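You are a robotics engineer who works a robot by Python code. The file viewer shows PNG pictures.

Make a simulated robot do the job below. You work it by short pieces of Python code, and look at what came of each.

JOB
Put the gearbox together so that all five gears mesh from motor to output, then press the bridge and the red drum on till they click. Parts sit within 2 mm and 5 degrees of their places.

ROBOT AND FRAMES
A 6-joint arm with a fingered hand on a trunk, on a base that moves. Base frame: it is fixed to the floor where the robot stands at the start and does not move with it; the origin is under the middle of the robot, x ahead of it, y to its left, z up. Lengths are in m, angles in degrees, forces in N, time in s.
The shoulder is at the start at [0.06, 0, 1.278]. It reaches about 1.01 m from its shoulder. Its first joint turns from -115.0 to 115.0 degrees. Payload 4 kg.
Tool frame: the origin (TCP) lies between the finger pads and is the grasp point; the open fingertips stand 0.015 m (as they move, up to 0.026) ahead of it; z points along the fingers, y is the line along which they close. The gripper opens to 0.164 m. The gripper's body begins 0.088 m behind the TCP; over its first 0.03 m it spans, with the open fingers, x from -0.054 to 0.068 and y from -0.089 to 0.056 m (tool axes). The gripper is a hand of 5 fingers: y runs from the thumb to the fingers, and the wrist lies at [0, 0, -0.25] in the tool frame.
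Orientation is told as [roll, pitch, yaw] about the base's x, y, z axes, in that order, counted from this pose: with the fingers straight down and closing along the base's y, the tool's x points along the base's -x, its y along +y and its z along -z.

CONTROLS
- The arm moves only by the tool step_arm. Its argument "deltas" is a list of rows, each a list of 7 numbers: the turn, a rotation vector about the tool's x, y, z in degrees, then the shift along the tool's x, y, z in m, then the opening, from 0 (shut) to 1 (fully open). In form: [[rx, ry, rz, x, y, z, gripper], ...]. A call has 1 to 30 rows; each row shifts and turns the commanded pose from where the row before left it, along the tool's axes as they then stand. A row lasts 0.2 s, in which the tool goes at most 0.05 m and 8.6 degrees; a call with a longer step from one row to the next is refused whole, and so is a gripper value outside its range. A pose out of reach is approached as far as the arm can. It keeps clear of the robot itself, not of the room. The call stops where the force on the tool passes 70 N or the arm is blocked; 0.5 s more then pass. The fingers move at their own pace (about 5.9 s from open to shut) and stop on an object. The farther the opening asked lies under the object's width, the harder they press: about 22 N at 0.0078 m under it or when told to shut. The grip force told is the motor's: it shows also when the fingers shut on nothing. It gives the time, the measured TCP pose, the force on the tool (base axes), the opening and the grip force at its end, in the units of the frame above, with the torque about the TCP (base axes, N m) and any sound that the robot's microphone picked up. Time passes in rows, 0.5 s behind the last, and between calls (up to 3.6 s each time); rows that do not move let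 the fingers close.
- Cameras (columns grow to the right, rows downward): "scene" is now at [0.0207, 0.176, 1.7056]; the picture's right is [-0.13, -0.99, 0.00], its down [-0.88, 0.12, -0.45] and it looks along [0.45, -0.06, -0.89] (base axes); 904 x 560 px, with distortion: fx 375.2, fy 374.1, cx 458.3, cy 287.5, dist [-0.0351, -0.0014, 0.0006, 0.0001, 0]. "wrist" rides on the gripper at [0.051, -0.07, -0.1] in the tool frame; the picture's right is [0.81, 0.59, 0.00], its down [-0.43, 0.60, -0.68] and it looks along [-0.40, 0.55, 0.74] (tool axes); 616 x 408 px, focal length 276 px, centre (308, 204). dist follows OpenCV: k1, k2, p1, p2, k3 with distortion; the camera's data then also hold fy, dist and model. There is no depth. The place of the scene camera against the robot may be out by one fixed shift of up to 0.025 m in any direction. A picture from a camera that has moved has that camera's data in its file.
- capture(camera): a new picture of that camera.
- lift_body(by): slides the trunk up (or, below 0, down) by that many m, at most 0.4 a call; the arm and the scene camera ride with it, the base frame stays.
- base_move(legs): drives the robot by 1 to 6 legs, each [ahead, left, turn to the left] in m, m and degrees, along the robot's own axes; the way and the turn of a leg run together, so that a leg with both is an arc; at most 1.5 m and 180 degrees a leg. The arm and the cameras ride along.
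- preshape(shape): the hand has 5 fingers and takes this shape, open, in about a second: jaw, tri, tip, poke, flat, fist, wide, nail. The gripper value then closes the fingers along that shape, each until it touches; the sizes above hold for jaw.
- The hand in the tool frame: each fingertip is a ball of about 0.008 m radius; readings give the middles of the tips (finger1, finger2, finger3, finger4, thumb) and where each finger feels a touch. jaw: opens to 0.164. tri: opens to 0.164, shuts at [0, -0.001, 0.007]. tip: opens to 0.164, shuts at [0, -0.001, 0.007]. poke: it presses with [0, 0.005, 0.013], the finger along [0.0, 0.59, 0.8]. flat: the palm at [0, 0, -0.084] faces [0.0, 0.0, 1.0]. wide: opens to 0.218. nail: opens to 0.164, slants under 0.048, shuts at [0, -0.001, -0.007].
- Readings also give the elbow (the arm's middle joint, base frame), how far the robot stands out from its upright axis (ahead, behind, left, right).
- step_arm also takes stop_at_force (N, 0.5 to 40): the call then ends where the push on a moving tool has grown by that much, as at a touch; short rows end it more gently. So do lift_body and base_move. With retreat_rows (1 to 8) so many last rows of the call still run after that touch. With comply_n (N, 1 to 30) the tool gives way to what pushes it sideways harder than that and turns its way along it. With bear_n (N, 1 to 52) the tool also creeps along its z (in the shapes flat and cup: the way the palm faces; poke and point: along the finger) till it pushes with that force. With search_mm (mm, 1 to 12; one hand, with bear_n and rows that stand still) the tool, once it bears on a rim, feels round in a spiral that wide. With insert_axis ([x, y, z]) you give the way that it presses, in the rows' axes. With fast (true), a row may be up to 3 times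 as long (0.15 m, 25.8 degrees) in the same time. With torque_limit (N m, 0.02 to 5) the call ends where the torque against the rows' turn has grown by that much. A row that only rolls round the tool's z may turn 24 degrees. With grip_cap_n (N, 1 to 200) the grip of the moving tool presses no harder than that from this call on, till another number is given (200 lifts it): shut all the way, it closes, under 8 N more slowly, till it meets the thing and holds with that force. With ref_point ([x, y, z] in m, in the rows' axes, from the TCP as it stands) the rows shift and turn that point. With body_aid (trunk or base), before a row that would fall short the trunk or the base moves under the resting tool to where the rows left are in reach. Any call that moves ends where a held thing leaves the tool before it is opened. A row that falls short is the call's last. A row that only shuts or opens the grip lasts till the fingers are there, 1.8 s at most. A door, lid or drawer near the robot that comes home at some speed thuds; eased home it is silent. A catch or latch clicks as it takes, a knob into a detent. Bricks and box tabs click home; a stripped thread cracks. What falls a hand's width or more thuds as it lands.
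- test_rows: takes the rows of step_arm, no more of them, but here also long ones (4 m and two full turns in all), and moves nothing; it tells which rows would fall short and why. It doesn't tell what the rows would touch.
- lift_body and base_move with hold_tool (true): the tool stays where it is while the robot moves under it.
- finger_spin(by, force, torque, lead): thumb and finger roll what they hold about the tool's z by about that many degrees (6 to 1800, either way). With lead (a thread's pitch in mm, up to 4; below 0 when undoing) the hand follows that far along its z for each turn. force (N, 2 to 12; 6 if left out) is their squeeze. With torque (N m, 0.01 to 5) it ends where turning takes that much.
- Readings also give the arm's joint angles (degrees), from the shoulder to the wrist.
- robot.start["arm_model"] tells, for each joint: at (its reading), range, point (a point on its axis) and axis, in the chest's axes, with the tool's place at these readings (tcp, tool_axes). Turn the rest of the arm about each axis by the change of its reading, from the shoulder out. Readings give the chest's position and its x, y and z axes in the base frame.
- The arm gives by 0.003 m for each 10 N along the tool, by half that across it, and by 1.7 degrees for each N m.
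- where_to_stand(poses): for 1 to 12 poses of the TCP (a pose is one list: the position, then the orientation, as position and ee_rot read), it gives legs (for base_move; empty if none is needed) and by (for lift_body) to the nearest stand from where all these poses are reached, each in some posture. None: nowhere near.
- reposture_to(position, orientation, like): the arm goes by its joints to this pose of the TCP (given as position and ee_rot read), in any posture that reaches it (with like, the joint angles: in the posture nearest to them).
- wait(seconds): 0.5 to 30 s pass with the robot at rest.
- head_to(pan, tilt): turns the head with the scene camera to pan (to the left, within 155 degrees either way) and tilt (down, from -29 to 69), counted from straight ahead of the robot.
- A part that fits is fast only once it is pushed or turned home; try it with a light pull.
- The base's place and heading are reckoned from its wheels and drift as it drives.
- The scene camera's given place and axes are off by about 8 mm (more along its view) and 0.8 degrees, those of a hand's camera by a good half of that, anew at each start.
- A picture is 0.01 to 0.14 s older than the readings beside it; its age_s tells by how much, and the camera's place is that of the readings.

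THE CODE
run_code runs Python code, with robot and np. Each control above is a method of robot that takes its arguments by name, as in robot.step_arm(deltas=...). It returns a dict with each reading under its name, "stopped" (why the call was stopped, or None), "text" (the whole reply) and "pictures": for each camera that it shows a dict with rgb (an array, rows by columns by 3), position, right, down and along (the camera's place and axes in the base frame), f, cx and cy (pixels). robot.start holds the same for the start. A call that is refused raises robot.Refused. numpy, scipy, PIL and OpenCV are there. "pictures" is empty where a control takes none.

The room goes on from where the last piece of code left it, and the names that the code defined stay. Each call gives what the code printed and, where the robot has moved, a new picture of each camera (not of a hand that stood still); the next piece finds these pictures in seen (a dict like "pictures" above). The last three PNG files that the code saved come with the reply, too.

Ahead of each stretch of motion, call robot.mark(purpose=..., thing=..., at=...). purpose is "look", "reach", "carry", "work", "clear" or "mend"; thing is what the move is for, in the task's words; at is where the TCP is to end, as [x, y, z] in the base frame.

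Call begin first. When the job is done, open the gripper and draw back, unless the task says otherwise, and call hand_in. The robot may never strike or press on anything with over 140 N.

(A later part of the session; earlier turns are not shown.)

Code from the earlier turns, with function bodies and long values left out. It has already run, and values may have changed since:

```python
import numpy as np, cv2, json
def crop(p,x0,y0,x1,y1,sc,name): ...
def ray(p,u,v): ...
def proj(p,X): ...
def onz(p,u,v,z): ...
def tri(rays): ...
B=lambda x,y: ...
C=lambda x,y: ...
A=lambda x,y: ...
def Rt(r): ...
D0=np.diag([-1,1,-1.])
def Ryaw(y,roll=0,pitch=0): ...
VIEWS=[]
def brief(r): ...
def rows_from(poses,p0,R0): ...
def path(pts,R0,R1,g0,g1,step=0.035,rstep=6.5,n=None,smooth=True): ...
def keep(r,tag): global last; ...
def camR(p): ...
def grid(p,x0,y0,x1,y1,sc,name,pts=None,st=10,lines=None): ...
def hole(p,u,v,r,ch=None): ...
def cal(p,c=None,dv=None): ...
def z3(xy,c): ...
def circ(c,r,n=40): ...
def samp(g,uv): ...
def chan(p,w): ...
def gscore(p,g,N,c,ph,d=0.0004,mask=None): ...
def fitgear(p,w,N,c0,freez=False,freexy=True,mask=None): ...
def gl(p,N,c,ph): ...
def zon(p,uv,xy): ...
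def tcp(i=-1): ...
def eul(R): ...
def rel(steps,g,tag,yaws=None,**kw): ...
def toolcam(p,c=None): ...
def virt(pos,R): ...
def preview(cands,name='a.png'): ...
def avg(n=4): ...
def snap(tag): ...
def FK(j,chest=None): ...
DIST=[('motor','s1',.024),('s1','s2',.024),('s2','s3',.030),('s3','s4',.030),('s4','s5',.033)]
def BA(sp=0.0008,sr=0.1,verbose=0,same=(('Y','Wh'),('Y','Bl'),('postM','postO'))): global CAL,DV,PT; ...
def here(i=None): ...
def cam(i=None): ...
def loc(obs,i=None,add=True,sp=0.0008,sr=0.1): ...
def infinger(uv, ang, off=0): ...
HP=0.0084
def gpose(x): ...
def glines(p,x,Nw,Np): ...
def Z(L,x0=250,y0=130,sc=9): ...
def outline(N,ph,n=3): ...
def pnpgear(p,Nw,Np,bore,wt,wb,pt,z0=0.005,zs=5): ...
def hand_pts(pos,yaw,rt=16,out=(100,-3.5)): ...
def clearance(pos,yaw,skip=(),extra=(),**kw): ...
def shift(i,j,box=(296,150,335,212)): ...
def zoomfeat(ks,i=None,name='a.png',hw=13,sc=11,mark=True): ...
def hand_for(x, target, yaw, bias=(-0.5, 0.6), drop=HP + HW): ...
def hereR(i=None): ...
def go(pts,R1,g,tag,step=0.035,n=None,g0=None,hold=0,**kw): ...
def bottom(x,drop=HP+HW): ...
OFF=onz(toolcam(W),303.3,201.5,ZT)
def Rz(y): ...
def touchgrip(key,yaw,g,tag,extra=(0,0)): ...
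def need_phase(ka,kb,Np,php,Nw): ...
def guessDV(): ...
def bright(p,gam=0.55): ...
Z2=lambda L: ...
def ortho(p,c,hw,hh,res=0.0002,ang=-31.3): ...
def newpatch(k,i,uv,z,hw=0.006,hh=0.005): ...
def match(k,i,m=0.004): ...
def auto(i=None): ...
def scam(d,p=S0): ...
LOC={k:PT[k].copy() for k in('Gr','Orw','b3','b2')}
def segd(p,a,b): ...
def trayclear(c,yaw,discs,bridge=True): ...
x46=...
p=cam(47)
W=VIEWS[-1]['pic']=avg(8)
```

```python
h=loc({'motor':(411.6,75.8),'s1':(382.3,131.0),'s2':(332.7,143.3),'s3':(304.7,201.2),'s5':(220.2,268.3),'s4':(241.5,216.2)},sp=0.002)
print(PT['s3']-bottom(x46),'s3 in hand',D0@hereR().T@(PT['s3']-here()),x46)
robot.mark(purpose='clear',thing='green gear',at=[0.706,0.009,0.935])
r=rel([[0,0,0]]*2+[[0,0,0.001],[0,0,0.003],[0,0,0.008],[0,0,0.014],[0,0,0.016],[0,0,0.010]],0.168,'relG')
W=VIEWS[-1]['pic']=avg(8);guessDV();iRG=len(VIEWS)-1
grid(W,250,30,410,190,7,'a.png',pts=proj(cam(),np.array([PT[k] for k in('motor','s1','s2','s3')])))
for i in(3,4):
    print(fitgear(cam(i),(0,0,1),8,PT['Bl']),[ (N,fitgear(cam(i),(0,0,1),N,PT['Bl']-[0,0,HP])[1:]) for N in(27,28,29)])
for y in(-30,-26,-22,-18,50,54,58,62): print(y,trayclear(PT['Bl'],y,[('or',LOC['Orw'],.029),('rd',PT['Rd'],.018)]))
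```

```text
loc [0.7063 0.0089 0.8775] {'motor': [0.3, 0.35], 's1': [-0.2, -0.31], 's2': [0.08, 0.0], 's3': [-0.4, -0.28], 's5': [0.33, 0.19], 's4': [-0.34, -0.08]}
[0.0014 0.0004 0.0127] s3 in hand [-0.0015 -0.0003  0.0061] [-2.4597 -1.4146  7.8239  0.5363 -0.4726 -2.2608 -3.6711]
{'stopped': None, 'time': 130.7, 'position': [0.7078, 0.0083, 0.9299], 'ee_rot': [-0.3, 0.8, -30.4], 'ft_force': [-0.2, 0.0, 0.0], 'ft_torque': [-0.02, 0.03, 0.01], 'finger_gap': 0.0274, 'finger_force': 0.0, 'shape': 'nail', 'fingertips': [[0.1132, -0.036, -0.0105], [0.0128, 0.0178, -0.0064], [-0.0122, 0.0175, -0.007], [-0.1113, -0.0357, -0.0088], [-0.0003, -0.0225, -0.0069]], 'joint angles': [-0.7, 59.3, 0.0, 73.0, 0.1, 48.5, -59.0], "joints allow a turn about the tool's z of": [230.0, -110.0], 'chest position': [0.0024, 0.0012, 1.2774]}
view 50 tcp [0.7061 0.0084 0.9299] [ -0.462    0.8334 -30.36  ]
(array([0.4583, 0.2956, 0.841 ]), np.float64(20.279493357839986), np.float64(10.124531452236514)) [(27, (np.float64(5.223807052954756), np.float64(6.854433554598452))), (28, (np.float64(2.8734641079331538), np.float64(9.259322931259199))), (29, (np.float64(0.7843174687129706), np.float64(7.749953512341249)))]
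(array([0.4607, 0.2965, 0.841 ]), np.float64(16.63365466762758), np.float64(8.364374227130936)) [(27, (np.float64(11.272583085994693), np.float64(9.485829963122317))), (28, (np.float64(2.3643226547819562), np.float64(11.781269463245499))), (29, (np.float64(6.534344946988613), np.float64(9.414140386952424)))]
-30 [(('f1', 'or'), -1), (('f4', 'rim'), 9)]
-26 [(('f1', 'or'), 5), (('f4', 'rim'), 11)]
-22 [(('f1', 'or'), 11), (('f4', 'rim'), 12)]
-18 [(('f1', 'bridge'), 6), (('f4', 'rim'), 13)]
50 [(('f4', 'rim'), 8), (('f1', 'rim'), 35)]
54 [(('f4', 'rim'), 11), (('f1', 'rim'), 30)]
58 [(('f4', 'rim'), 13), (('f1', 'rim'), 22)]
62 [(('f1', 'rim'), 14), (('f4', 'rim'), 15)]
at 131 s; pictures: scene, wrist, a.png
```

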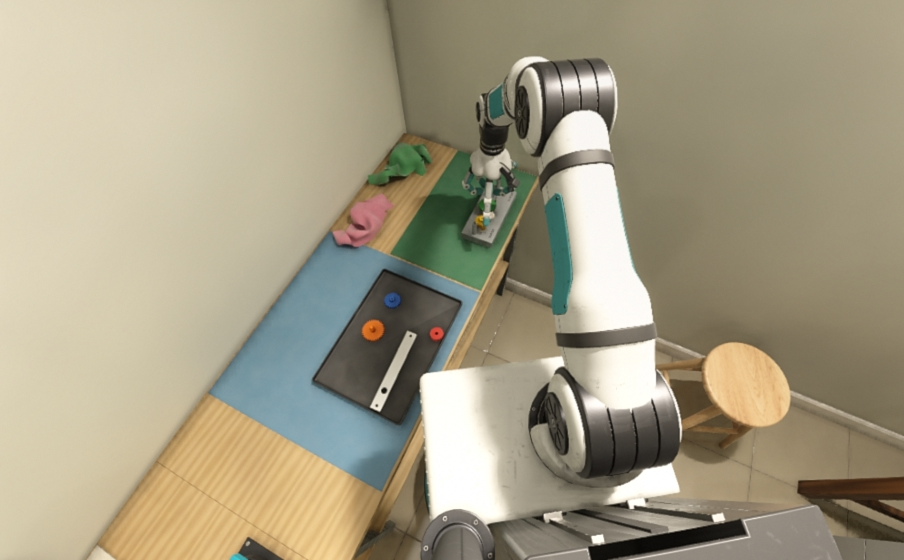

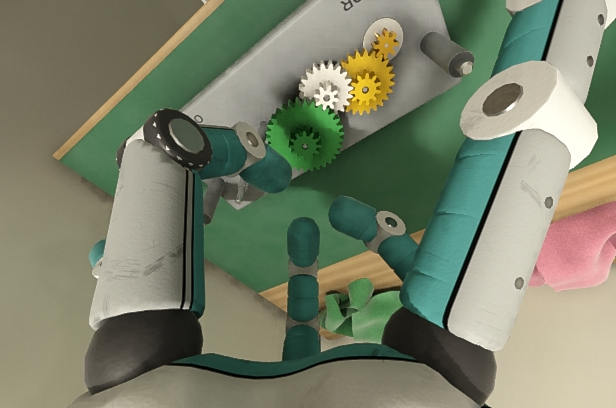

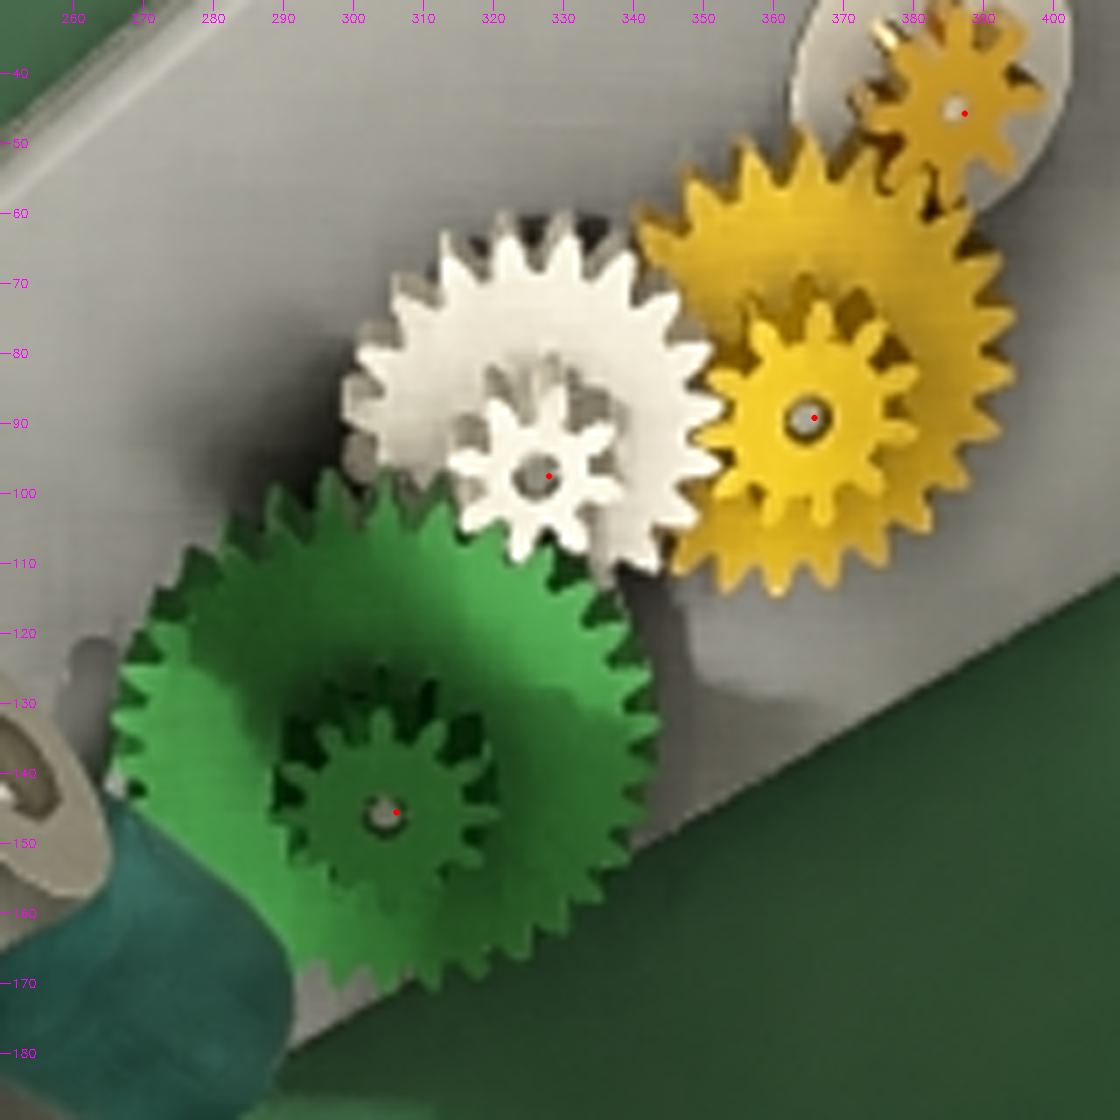

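```python
loc({'motor':(385.9,45.1),'s1':(364.7,89.2),'s2':(326.1,97.6),'s3':(304.4,145.6)},sp=0.002)
print(fitgear(cam(),(-1,1,0),32,PT['s3']-[0,0,0.008]),fitgear(cam(),(0,1,0),12,PT['s3']+[0,0,0.0005]))
robot.mark(purpose='reach',thing='blue gear',at=[0.459,0.296,0.834])
r=go([[0.68,0.04,0.945],[0.52,0.225,0.94],[0.465,0.29,0.92],[0.459,0.296,0.880]],Ryaw(49),0.13,'hoverB',step=0.04)
W=VIEWS[-1]['pic'];guessDV()
grid(bright(W),250,100,370,220,9,'b.png',pts=proj(cam(),PT['Bl']))
```

```text
loc [0.707  0.0095 0.9289] {'motor': [0.12, 0.15], 's1': [-0.21, -0.16], 's2': [0.18, -0.17], 's3': [0.07, 0.17]}
(array([0.7048, 0.0093, 0.8756]), np.float64(0.8339864249183351), np.float64(6.783893098756016)) (array([0.7049, 0.0094, 0.8841]), np.float64(25.52700903481101), np.float64(8.877499765518666))
{'stopped': None, 'time': 134.4, 'position': [0.4586, 0.2968, 0.8806], 'ee_rot': [0.0, 0.3, 49.1], 'ft_force': [-0.2, 0.2, -0.1], 'ft_torque': [-0.01, 0.04, -0.01], 'finger_gap': 0.0209, 'finger_force': 0.3, 'shape': 'nail', 'fingertips': [[0.1126, -0.0369, -0.012], [0.0105, 0.014, -0.0073], [-0.0113, 0.0151, -0.0069], [-0.1113, -0.0357, -0.0088], [0.0004, -0.0192, -0.0069]], 'joint angles': [-36.6, 48.4, 0.0, 106.8, 0.0, 25.0, -102.5], "joints allow a turn about the tool's z of": [270.0, -70.0], 'chest position': [0.0023, 0.0033, 1.2781]}
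view 51 tcp [0.4585 0.2958 0.8819] [-0.0248  0.2902 49.1073]
at 134 s; pictures: scene, wrist, b.png
```

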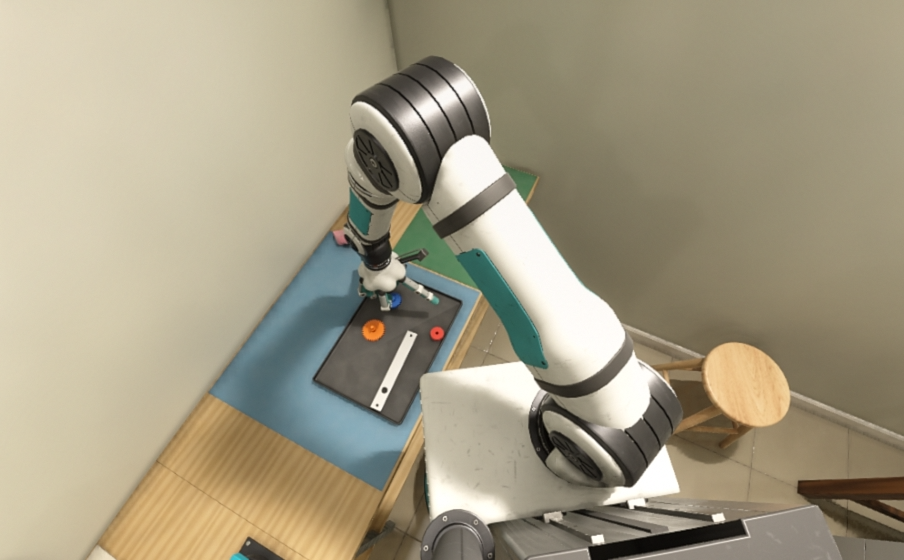

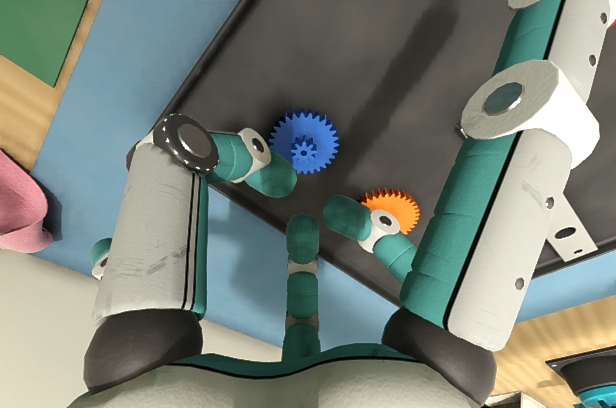

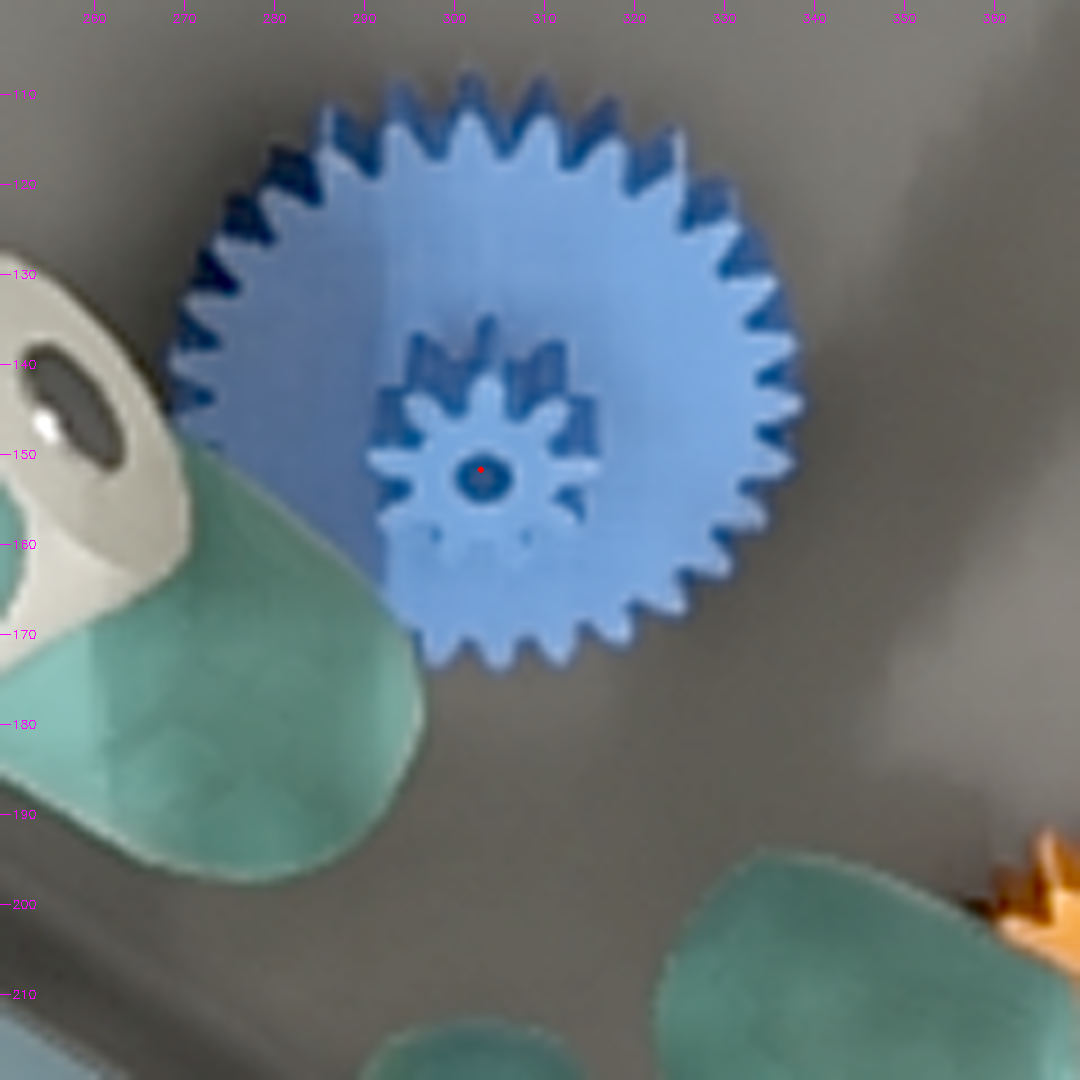

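```python
DIST[4]=('s4','s5',0.03375)
loc({'Bl':(303.3,152.7)})
print(fitgear(cam(),(0,0,1),28,PT['Bl']-[0,0,HP],freez=True))
q=PT['Bl']-Rz(50)@OFF+[0,0,0.008]
r=go([q+[0,0,0.012],q],Ryaw(50),0.13,'lowB',n=6)
W=VIEWS[-1]['pic'];guessDV()
grid(bright(W),250,130,370,250,9,'b.png',pts=proj(cam(),PT['Bl']))
```

```text
loc [0.4589 0.2959 0.881 ] {'Bl': [-0.0, -0.01]}
(array([0.4591, 0.2958, 0.8329]), np.float64(2.732655883119083), np.float64(21.014885905631576))
{'stopped': None, 'time': 135.9, 'position': [0.4608, 0.2967, 0.8415], 'ee_rot': [-0.2, -0.3, 50.1], 'ft_force': [1.3, 0.1, -0.1], 'ft_torque': [0.02, -0.01, -0.01], 'finger_gap': 0.0209, 'finger_force': 0.1, 'shape': 'nail', 'fingertips': [[0.1126, -0.0369, -0.012], [0.0105, 0.014, -0.0073], [-0.0113, 0.0151, -0.0069], [-0.1113, -0.0357, -0.0088], [0.0004, -0.0192, -0.0069]], 'joint angles': [-36.5, 53.8, 0.0, 104.4, 0.1, 21.4, -103.6], "joints allow a turn about the tool's z of": [270.0, -70.0], 'chest position': [0.0025, 0.0033, 1.2781]}
view 52 tcp [0.4598 0.2972 0.8423] [-0.0545 -0.1696 50.0234]
at 136 s; pictures: scene, wrist, b.png
```

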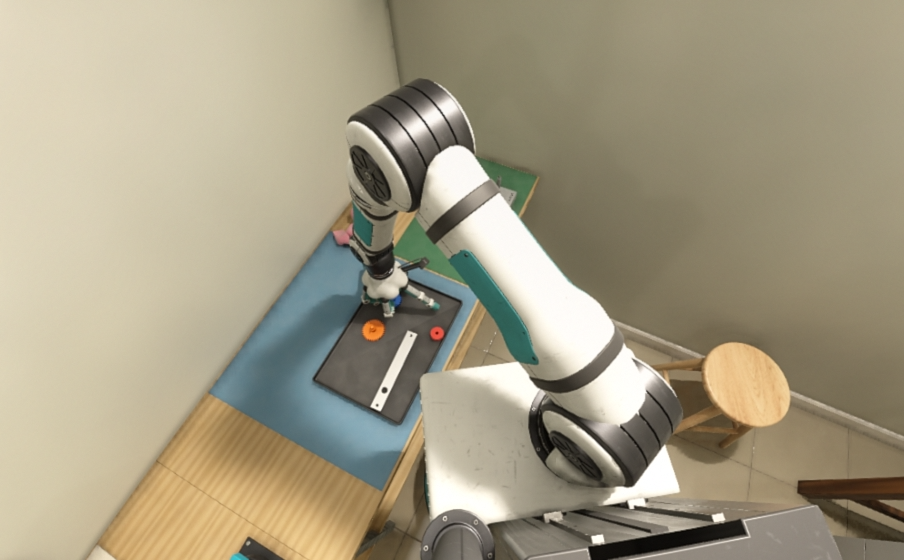

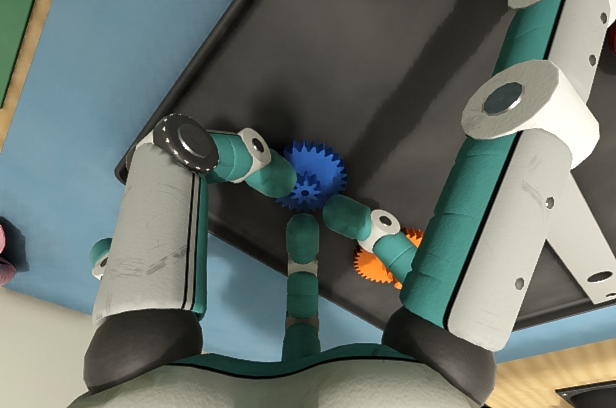

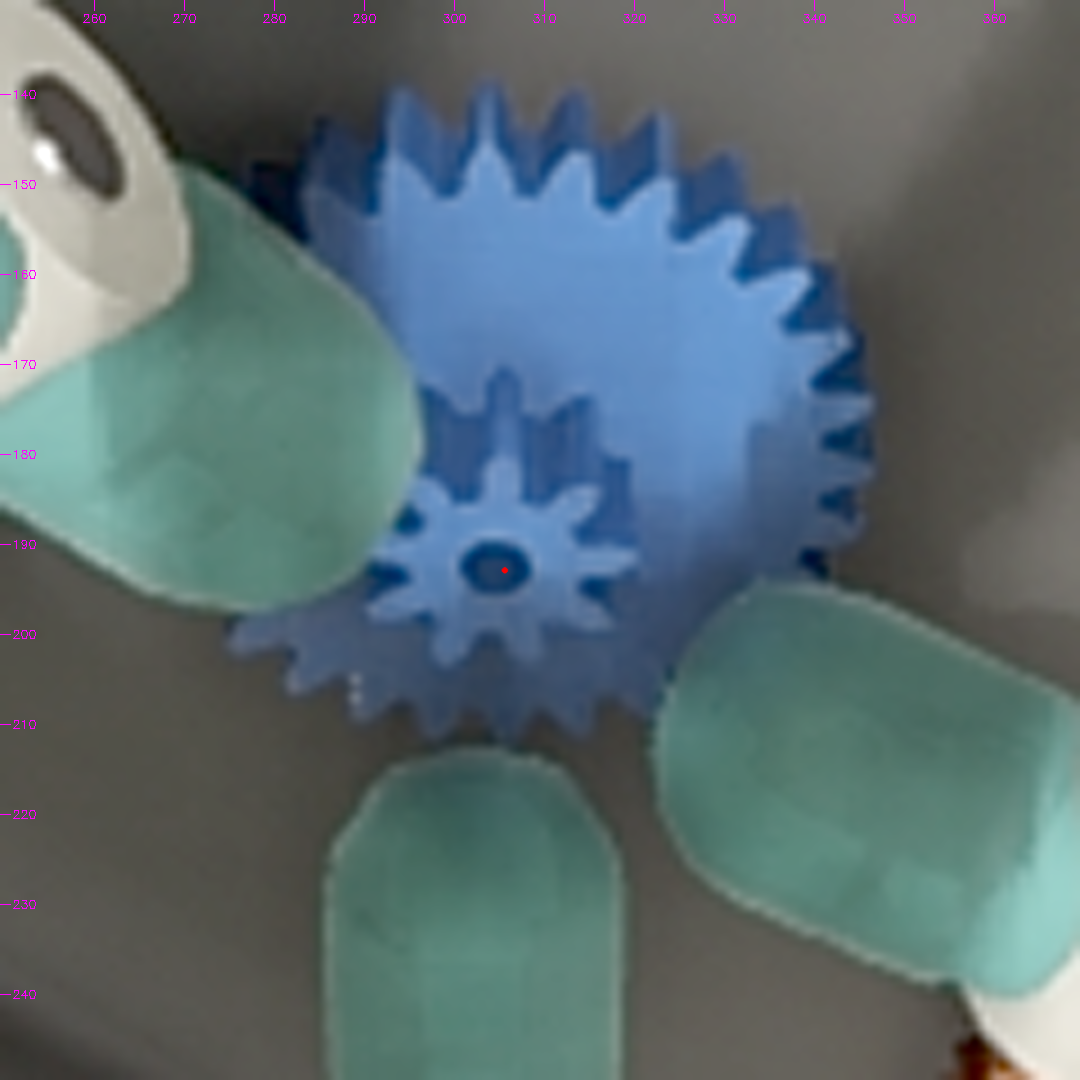

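```python
h=loc({'Bl':(304.7,192.6)})
r=touchgrip('Bl',50,0.13,'B',extra=(0,0.0002))
W=VIEWS[-1]['pic']
grid(bright(W),250,130,370,250,9,'a.png')
if r['stopped'] and here()[2]<0.837:
    r=rel([[0,0,0]]*8,[0.13]*2+[0.0]*6,'gripB',grip_cap_n=5,bear_n=4)
    W=VIEWS[-1]['pic']
    grid(bright(W),250,130,370,250,9,'b.png')
    robot.mark(purpose='carry',thing='blue gear',at=[0.7195,-0.017,0.885])
    if 0.011<r['finger_gap']<0.018:
        r=rel([[0,0,0.001],[0,0,0.002],[0,0,0.004],[0,0,0.005],[0,0,0.004]],0.0,'liftB')
        W=VIEWS[-1]['pic']=avg(10)
        grid(bright(W),250,130,370,250,9,'c.png')
```

```text
loc [0.4599 0.297  0.842 ] {'Bl': [0.01, 0.0]}
d [-0.0005  0.0003 -0.0074]
{'stopped': "stopped in row 12: the force on the tool changed by as much as was asked; the commanded pose now lies on the row's line, as far along as the tool got", 'time': 138.9, 'position': [0.4587, 0.2978, 0.8337], 'ee_rot': [-0.2, -0.3, 50.1], 'ft_force': [-0.4, 0.3, 1.3], 'ft_torque': [0.02, -0.02, -0.01], 'finger_gap': 0.0209, 'finger_force': 0.0, 'shape': 'nail', 'fingertips': [[0.1126, -0.0369, -0.012], [0.0105, 0.014, -0.0073], [-0.0113, 0.0151, -0.0069], [-0.1113, -0.0357, -0.0088], [0.0004, -0.0192, -0.0069]], 'touch': [None, None, [-0.011, 0.0151, 0.0007], None, [0.0003, -0.0186, 0.0014]], 'joint angles': [-36.6, 55.0, 0.0, 103.9, 0.1, 20.7, -103.5], "joints allow a turn about the tool's z of": [270.0, -70.0], 'chest position': [0.0023, 0.0032, 1.2781], 'stopped in row 12': "the force on the tool changed by as much as was asked; the commanded pose now lies on the row's line, as far along as the tool got"}
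view 53 tcp [0.4591 0.2972 0.8344] [-0.1301 -0.118  50.0636]
{'stopped': None, 'time': 141.3, 'position': [0.4583, 0.2969, 0.8326], 'ee_rot': [-0.1, 0.0, 50.0], 'ft_force': [0.4, -0.6, 3.5], 'mean force': [0.21, -0.48, 3.68], 'ft_torque': [-0.18, 0.1, 0.01], 'finger_gap': 0.013, 'finger_force': 5.0, 'shape': 'nail', 'fingertips': [[0.0976, -0.0323, 0.0002], [0.0076, 0.0109, -0.0087], [-0.0069, 0.0107, -0.008], [-0.0992, -0.0315, 0.0], [-0.0005, -0.0151, -0.0085]], 'touch': [[0.0979, -0.0318, 0.007], [0.0053, 0.0066, -0.0053], [-0.0045, 0.007, -0.006], None, [0.0013, -0.0106, -0.0075]], 'joint angles': [-36.6, 55.2, 0.0, 103.6, -0.2, 21.0, -103.2], "joints allow a turn about the tool's z of": [270.0, -70.0], 'chest position': [0.0021, 0.003, 1.2781]}
view 54 tcp [0.4591 0.2965 0.8331] [-0.1388  0.128  50.1578]
{'stopped': None, 'time': 142.8, 'position': [0.4578, 0.297, 0.8471], 'ee_rot': [-0.1, -0.1, 50.1], 'ft_force': [-0.2, 0.6, 0.1], 'ft_torque': [0.0, 0.01, -0.01], 'finger_gap': 0.0124, 'finger_force': 4.9, 'shape': 'nail', 'fingertips': [[0.0947, -0.0308, 0.0032], [0.0076, 0.0109, -0.0087], [-0.0069, 0.0107, -0.008], [-0.0977, -0.0311, 0.0025], [0.0004, -0.0141, -0.0073]], 'touch': [None, [0.0039, 0.0074, -0.0074], [-0.0023, 0.0074, -0.0077], None, [0.0023, -0.0096, -0.0071]], 'joint angles': [-36.6, 52.9, 0.0, 105.0, 0.1, 21.7, -103.5], "joints allow a turn about the tool's z of": [270.0, -70.0], 'chest position': [0.0023, 0.0033, 1.2781]}
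view 55 tcp [0.4587 0.2961 0.8472] [-0.1059 -0.1339 50.1048]
at 143 s; pictures: scene, wrist, a.png, b.png, c.png
```

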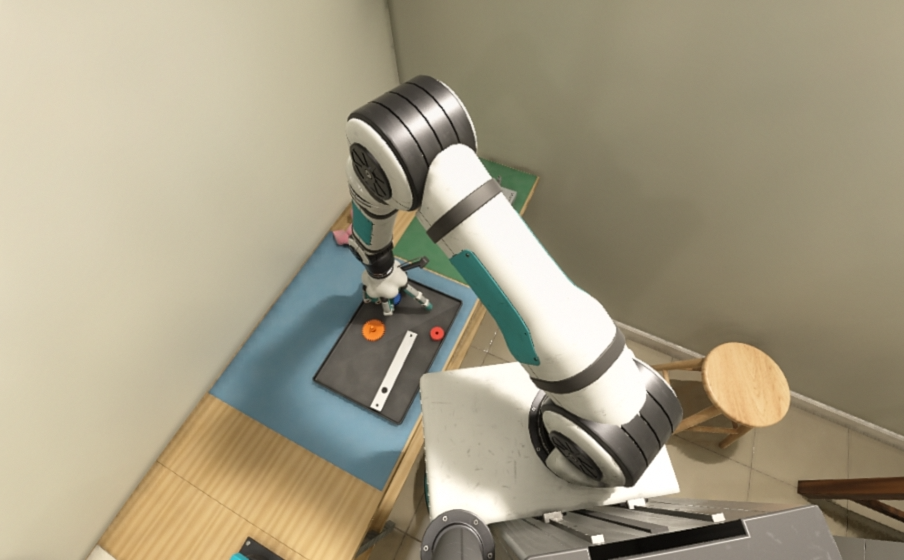

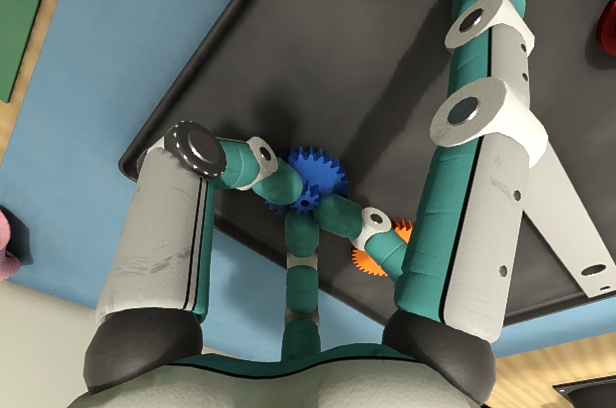

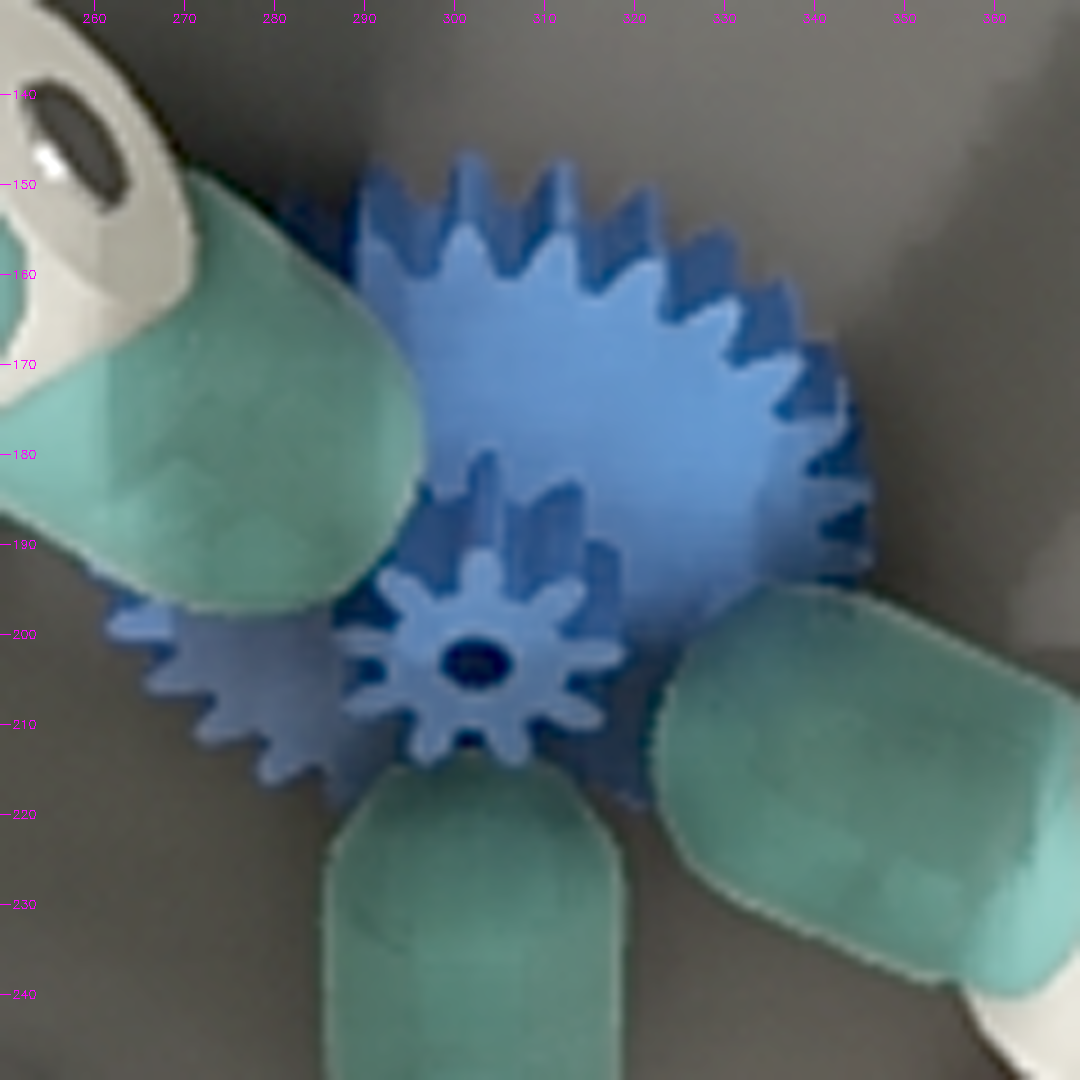

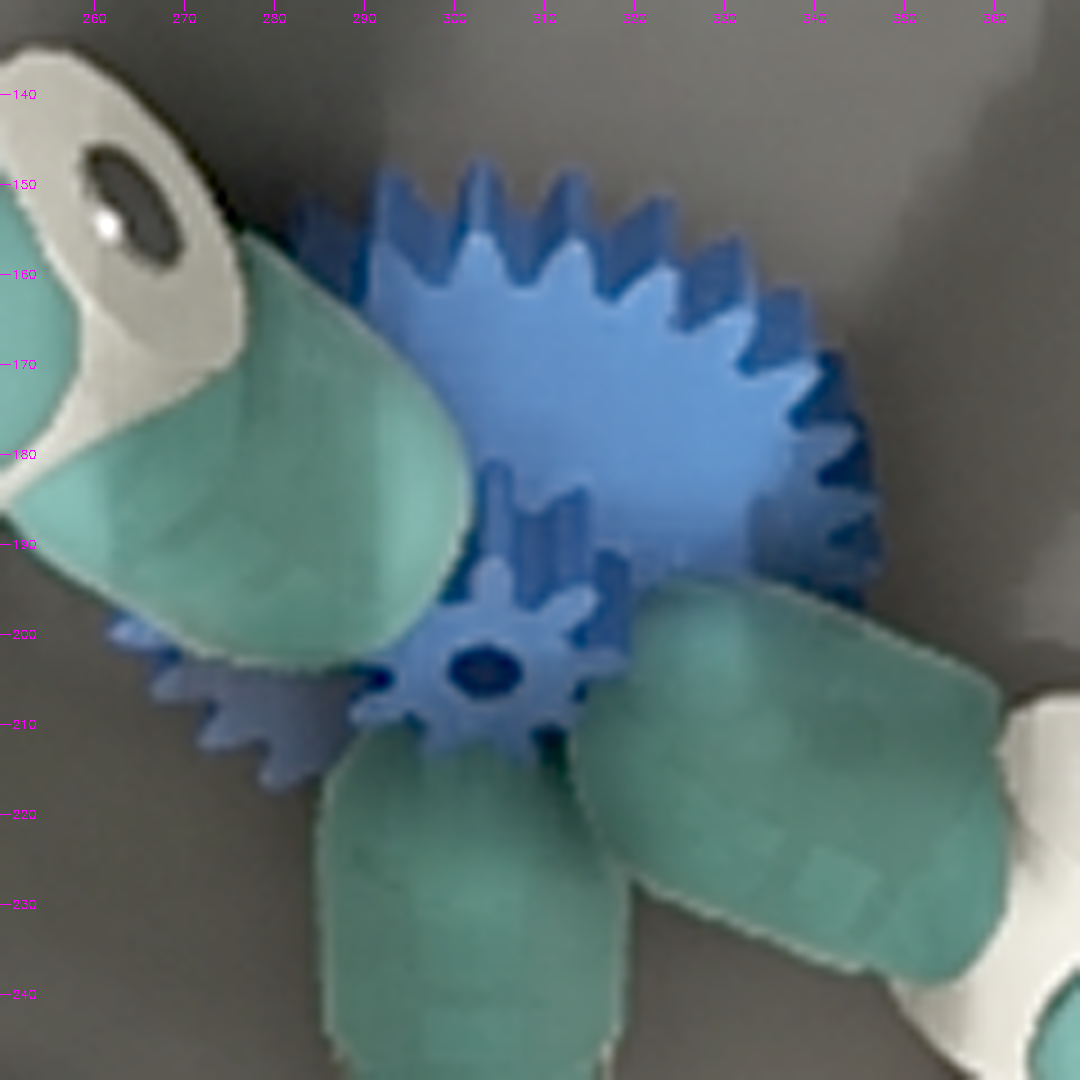

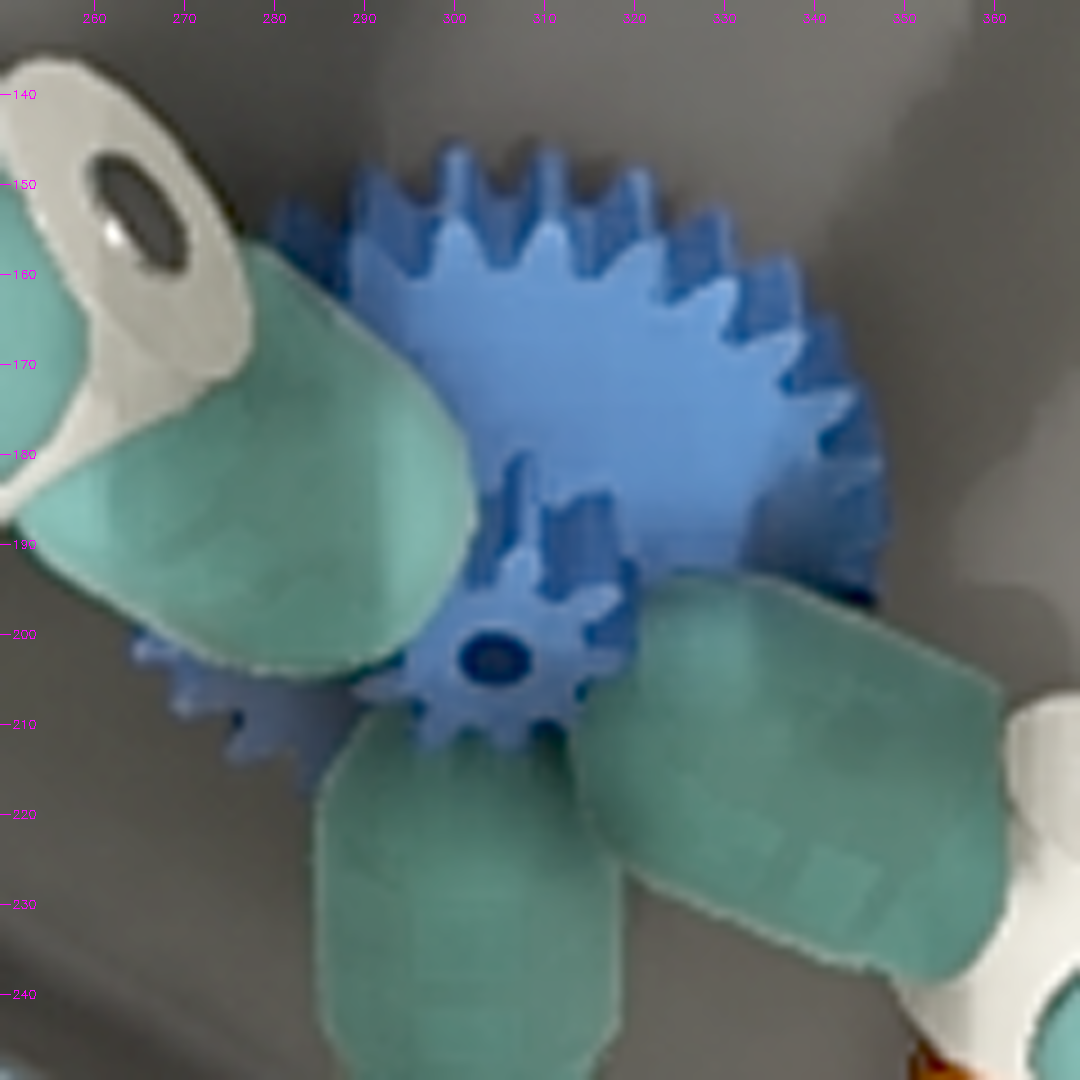

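```python
tc=toolcam(VIEWS[53]['pic'])
x53=pnpgear(tc,28,9,Z([(477,665)])[0],Z([(370,234),(466,223),(565,231),(658,258),(738,299),(802,355),(845,420),(866,490),(105,627),(143,688),(193,741),(262,784)]),Z([(378,163),(470,150),(565,159),(650,186),(728,229),(790,282)]),Z([(485,547),(583,580),(625,652),(603,722),(520,766),(422,764),(342,708),(335,637),(380,570)]),z0=0.008)
tc=toolcam(VIEWS[55]['pic'])
x55=pnpgear(tc,28,9,Z([(495,658)])[0],Z([(358,236),(452,217),(555,219),(655,241),(736,280),(804,331),(853,393),(882,465),(131,657),(171,713),(229,762)]),Z([(372,163),(458,144),(550,147),(640,167),(723,206),(792,258)]),Z([(527,546),(620,590),(352,690)]),z0=0.0075,zs=1)
ph=need_phase('s3','s4',12,25.5,28);P28=360/28;ys=[round(float((ph-x55[5])%P28+P28*k),1) for k in range(0,4)];print(ph,ys)
for y in ys: print(y,clearance(PT['s4']-[0,0,.0065],y,skip=('s1','s2','s3','s4')))
yw=min(ys,key=lambda y:abs(y-29))
q,Q=hand_for(x55,PT['s4']+[0,0,0.046],yw,bias=(-0.3,-0.2));print(q,eul(Q))
r=go([[0.462,0.292,0.875],[0.53,0.20,0.89],[0.60,0.12,0.935],[0.68,0.03,0.947],q],Q,0.0,'overS4',step=0.03)
W=VIEWS[-1]['pic']=avg(10);guessDV();o=auto();print(o)
if o: loc(o,sp=0.002)
grid(bright(W),250,130,370,250,9,'b.png',lines=glines(toolcam(W),x55,28,9))
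zoomfeat(['motor','postM','s1','s2','s3','s4','s5','postO'])
```

```text
pose [-0.81 -0.87  7.59 -0.61 -0.17  3.79 -9.34] rms 0.33
pose [-1.9  -0.66  7.74  0.3  -1.37  7.67 20.83] rms 0.38
10.754646739755348 [3.1, 15.9, 28.8, 41.7]
3.1 [(('f4', 'postO'), 6.4), (('f3', 's5'), 17.3)]
15.9 [(('f4', 'postO'), 13.9), (('f3', 's5'), 20.9)]
28.8 [(('th', 's5'), 17.8), (('f3', 's5'), 24.3)]
41.7 [(('th', 's5'), 13.0), (('th', 'postO'), 23.6)]
[ 0.7205 -0.0156  0.9442] [-0.6017  1.1747 28.7938]
{'stopped': None, 'time': 146.9, 'position': [0.7209, -0.0166, 0.9425], 'ee_rot': [-0.7, 1.3, 29.1], 'ft_force': [0.0, -0.3, -0.1], 'ft_torque': [0.01, -0.01, 0.03], 'finger_gap': 0.0123, 'finger_force': 4.7, 'shape': 'nail', 'fingertips': [[0.0947, -0.0308, 0.0032], [0.0076, 0.0109, -0.0087], [-0.0069, 0.0107, -0.008], [-0.0977, -0.0311, 0.0025], [-0.0007, -0.0158, -0.0082]], 'touch': [None, [0.0043, 0.0071, -0.0068], [-0.0024, 0.0053, -0.0062], None, [0.0021, -0.009, -0.0073]], 'joint angles': [1.0, 59.7, 0.0, 69.8, -1.6, 51.1, -119.1], "joints allow a turn about the tool's z of": [290.0, -50.0], 'chest position': [0.0044, 0.0017, 1.2776]}
view 56 tcp [ 0.7206 -0.017   0.942 ] [-0.8018  1.2916 29.0187]
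{'tM2': (np.float64(422.2010912180872), np.float64(130.4625644435872)), 'tO1': (np.float64(270.6865902874399), np.float64(53.431751458814404)), 'tO2': (np.float64(246.2340005202252), np.float64(42.4203897854637))}
loc [ 0.7207 -0.0169  0.9422] {'tM2': [-0.03, 0.06], 'tO1': [0.02, -0.04], 'tO2': [0.0, -0.01]}
motor pred 408.98 167.33 origin 395 154
postM pred 432.85 223.61 origin 419 210
s1 pred 381.09 174.56 origin 368 161
s2 pred 369.59 159.89 origin 356 146
s3 pred 329.44 169.04 origin 316 156
s4 pred 305.3 144.55 origin 292 131
s5 pred 252.03 155.62 origin 239 142
postO pred 191.26 134.3 origin 178 121
at 147 s; pictures: scene, wrist, b.png, a.png
```

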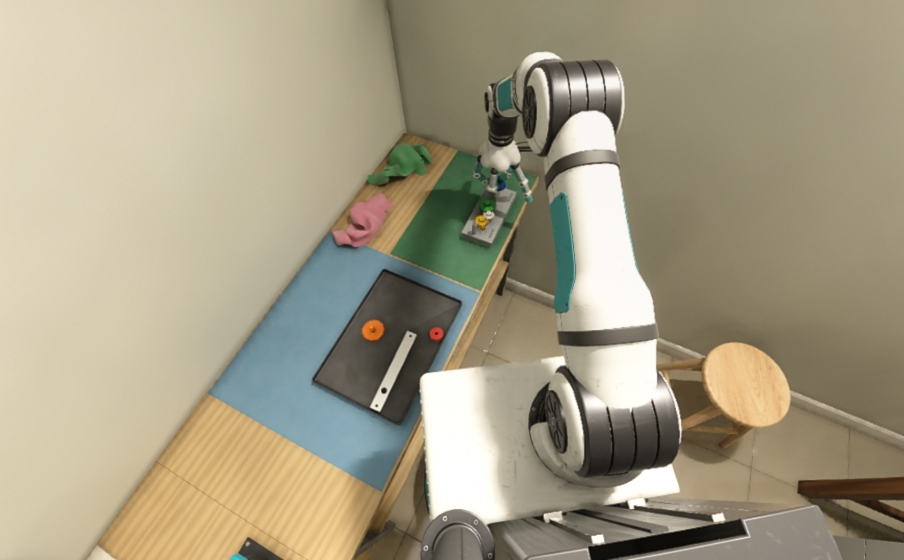

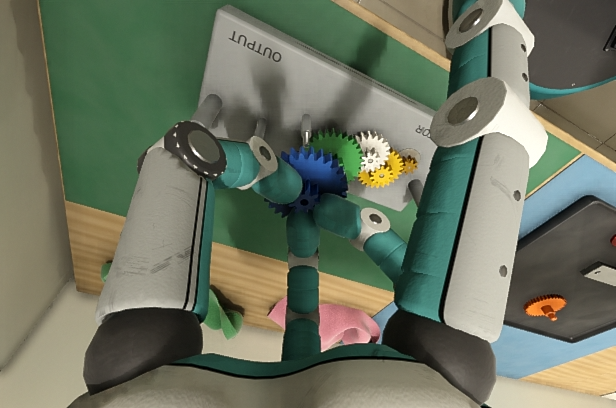

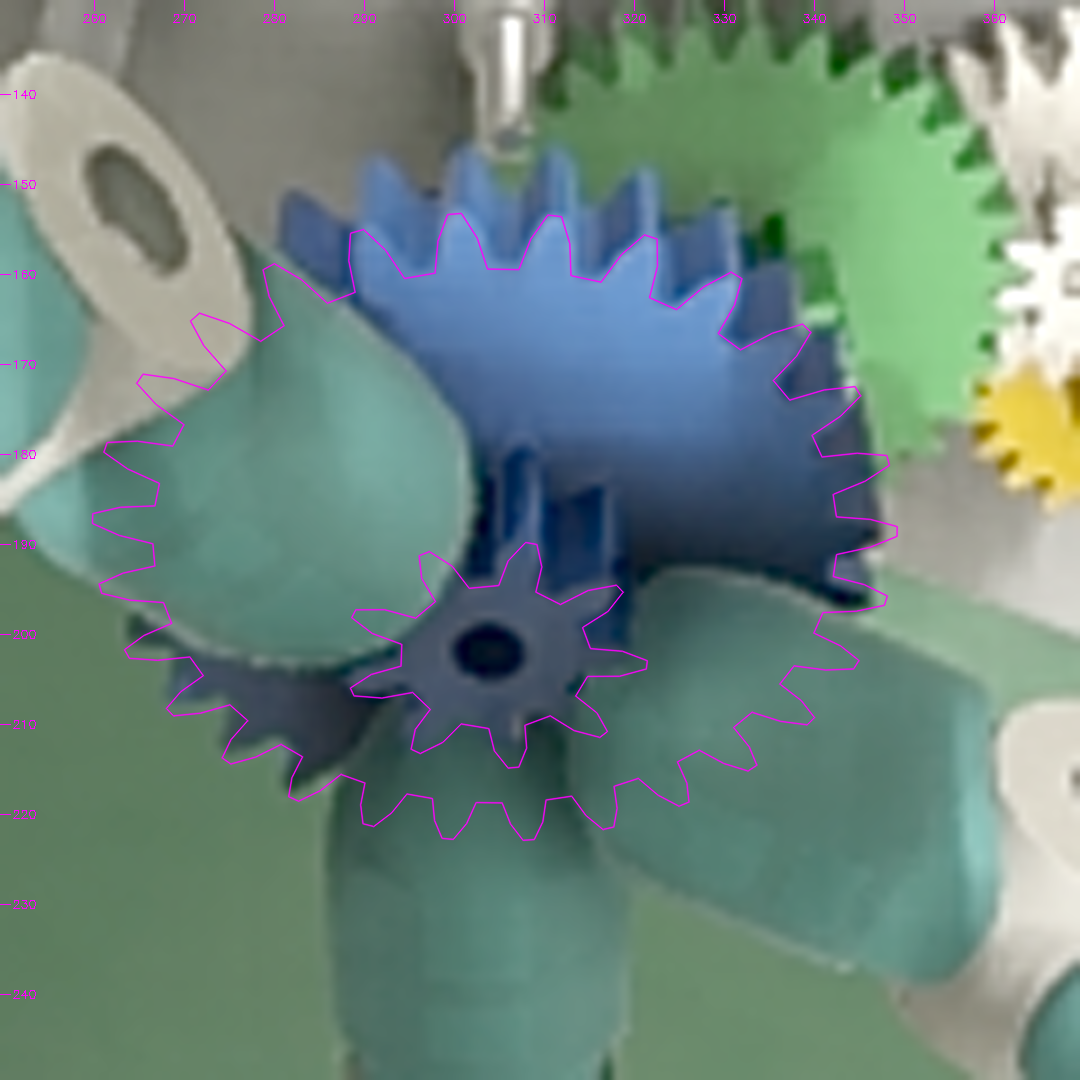

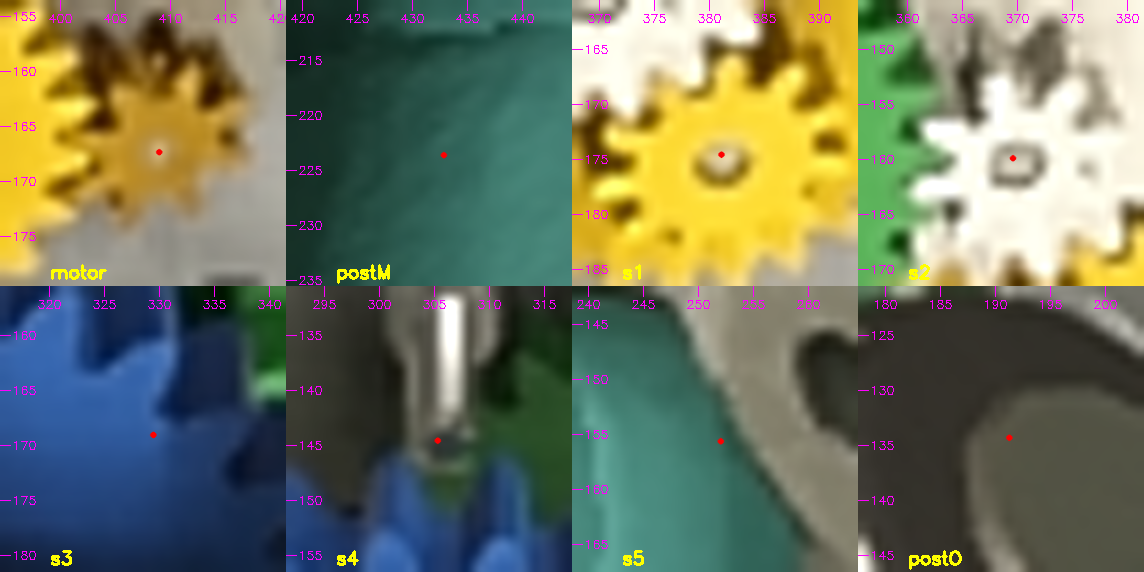

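```python
h=loc({**o,'motor':(409.0,167.4),'s1':(381.1,175.0),'s2':(369.9,160.3),'s4':(305.9,144.9)},sp=0.002)
BA(sp=0.001,verbose=1)
tc=toolcam(W)
x56=pnpgear(tc,28,9,Z([(489,651)])[0],Z([(360,234),(457,215),(557,217),(655,240),(736,279),(803,332),(126,650),(168,710),(226,758),(288,792)]),Z([(285,190),(373,152),(465,144),(558,145),(648,168),(730,208)]),Z([(524,542),(615,585),(348,685)]),z0=0.007,zs=1)
def deeper(x,d):
    x=x.copy();v=x[:3]-toolcam(W)['position']*1e3;x[:3]+=d*v/np.linalg.norm(v);return x
x56=deeper(x56,1.0)
gph=fitgear(cam(),(-1,1,0),32,PT['s3']-[0,0,0.008],freexy=False);print(gph)
ph=need_phase('s3','s4',12,25.5,28);yw=(ph-x56[5]-22)%P28+22;print(yw)
q,Q=hand_for(x56,PT['s4']+[0,0,0.004],yw,bias=(-0.3,-0.2));print(q,eul(Q))
r=go([q+[0,0,0.02],q],Q,0.0,'atS4',n=7)
W=VIEWS[-1]['pic']=avg(10);guessDV();o=auto();print(o)
if o: loc(o,sp=0.002)
grid(bright(W),250,130,370,250,9,'b.png',lines=glines(toolcam(W),x56,28,9))
zoomfeat(['motor','s1','s2','s5','postO'])
```

```text
loc [ 0.7209 -0.0169  0.942 ] {'tM2': [0.03, 0.14], 'tO1': [0.03, -0.02], 'tO2': [-0.01, 0.01], 'motor': [0.03, 0.03], 's1': [0.05, -0.34], 's2': [-0.23, -0.31], 's4': [-0.53, -0.23]}
56 [ 0.05  0.06 -0.03] [0.2  0.15 0.18] {'s1': [0.0, -0.2], 'motor': [0.0, 0.0], 's4': [-0.1, 0.1], 's2': [-0.3, -0.3], 'tM2': [0.0, 0.1], 'tO1': [0.0, -0.0], 'tO2': [0.0, -0.0]}
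cost 81.8 rot [ 0.1101 -0.1775 -0.4787] t [ 3.0603  0.3671 -8.7043] f -0.0013
pose [-1.74 -0.81  7.34  1.57 -1.17  6.98 20.56] rms 0.44
(array([0.7049, 0.0093, 0.8759]), np.float64(0.16671818508328395), np.float64(3.4449337641136077))
29.04052588969381
[ 0.7201 -0.0163  0.9039] [-1.8749  0.9737 29.0246]
{'stopped': None, 'time': 148.8, 'position': [0.7185, -0.0164, 0.9058], 'ee_rot': [-1.8, 1.0, 28.4], 'ft_force': [-0.3, -0.1, 0.1], 'ft_torque': [-0.04, -0.02, -0.02], 'finger_gap': 0.0122, 'finger_force': 4.8, 'shape': 'nail', 'fingertips': [[0.0947, -0.0308, 0.0032], [0.0077, 0.0116, -0.0063], [-0.0069, 0.0107, -0.008], [-0.0977, -0.0311, 0.0025], [0.0, -0.0139, -0.0081]], 'touch': [None, [0.0046, 0.006, -0.0069], [-0.0017, 0.0058, -0.0073], None, [0.002, -0.0092, -0.0069]], 'joint angles': [0.6, 63.2, 0.0, 69.5, -2.7, 47.1, -117.3], "joints allow a turn about the tool's z of": [290.0, -50.0], 'chest position': [0.0043, 0.0019, 1.2776]}
view 57 tcp [ 0.7183 -0.0156  0.9052] [-1.816   0.9019 28.4634]
{'tO1': (np.float64(262.20222370852616), np.float64(69.07253620002786)), 'tO2': (np.float64(232.99788218412064), np.float64(56.55190696830263))}
loc [ 0.7194 -0.0154  0.9052] {'tO1': [-0.0, -0.04], 'tO2': [0.0, 0.04]}
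motor pred 424.08 196.26 origin 411 183
s1 pred 391.82 205.15 origin 378 192
s2 pred 378.86 190.72 origin 365 177
s5 pred 238.77 190.78 origin 225 177
postO pred 164.61 167.62 origin 151 154
at 149 s; pictures: scene, wrist, b.png, a.png
```

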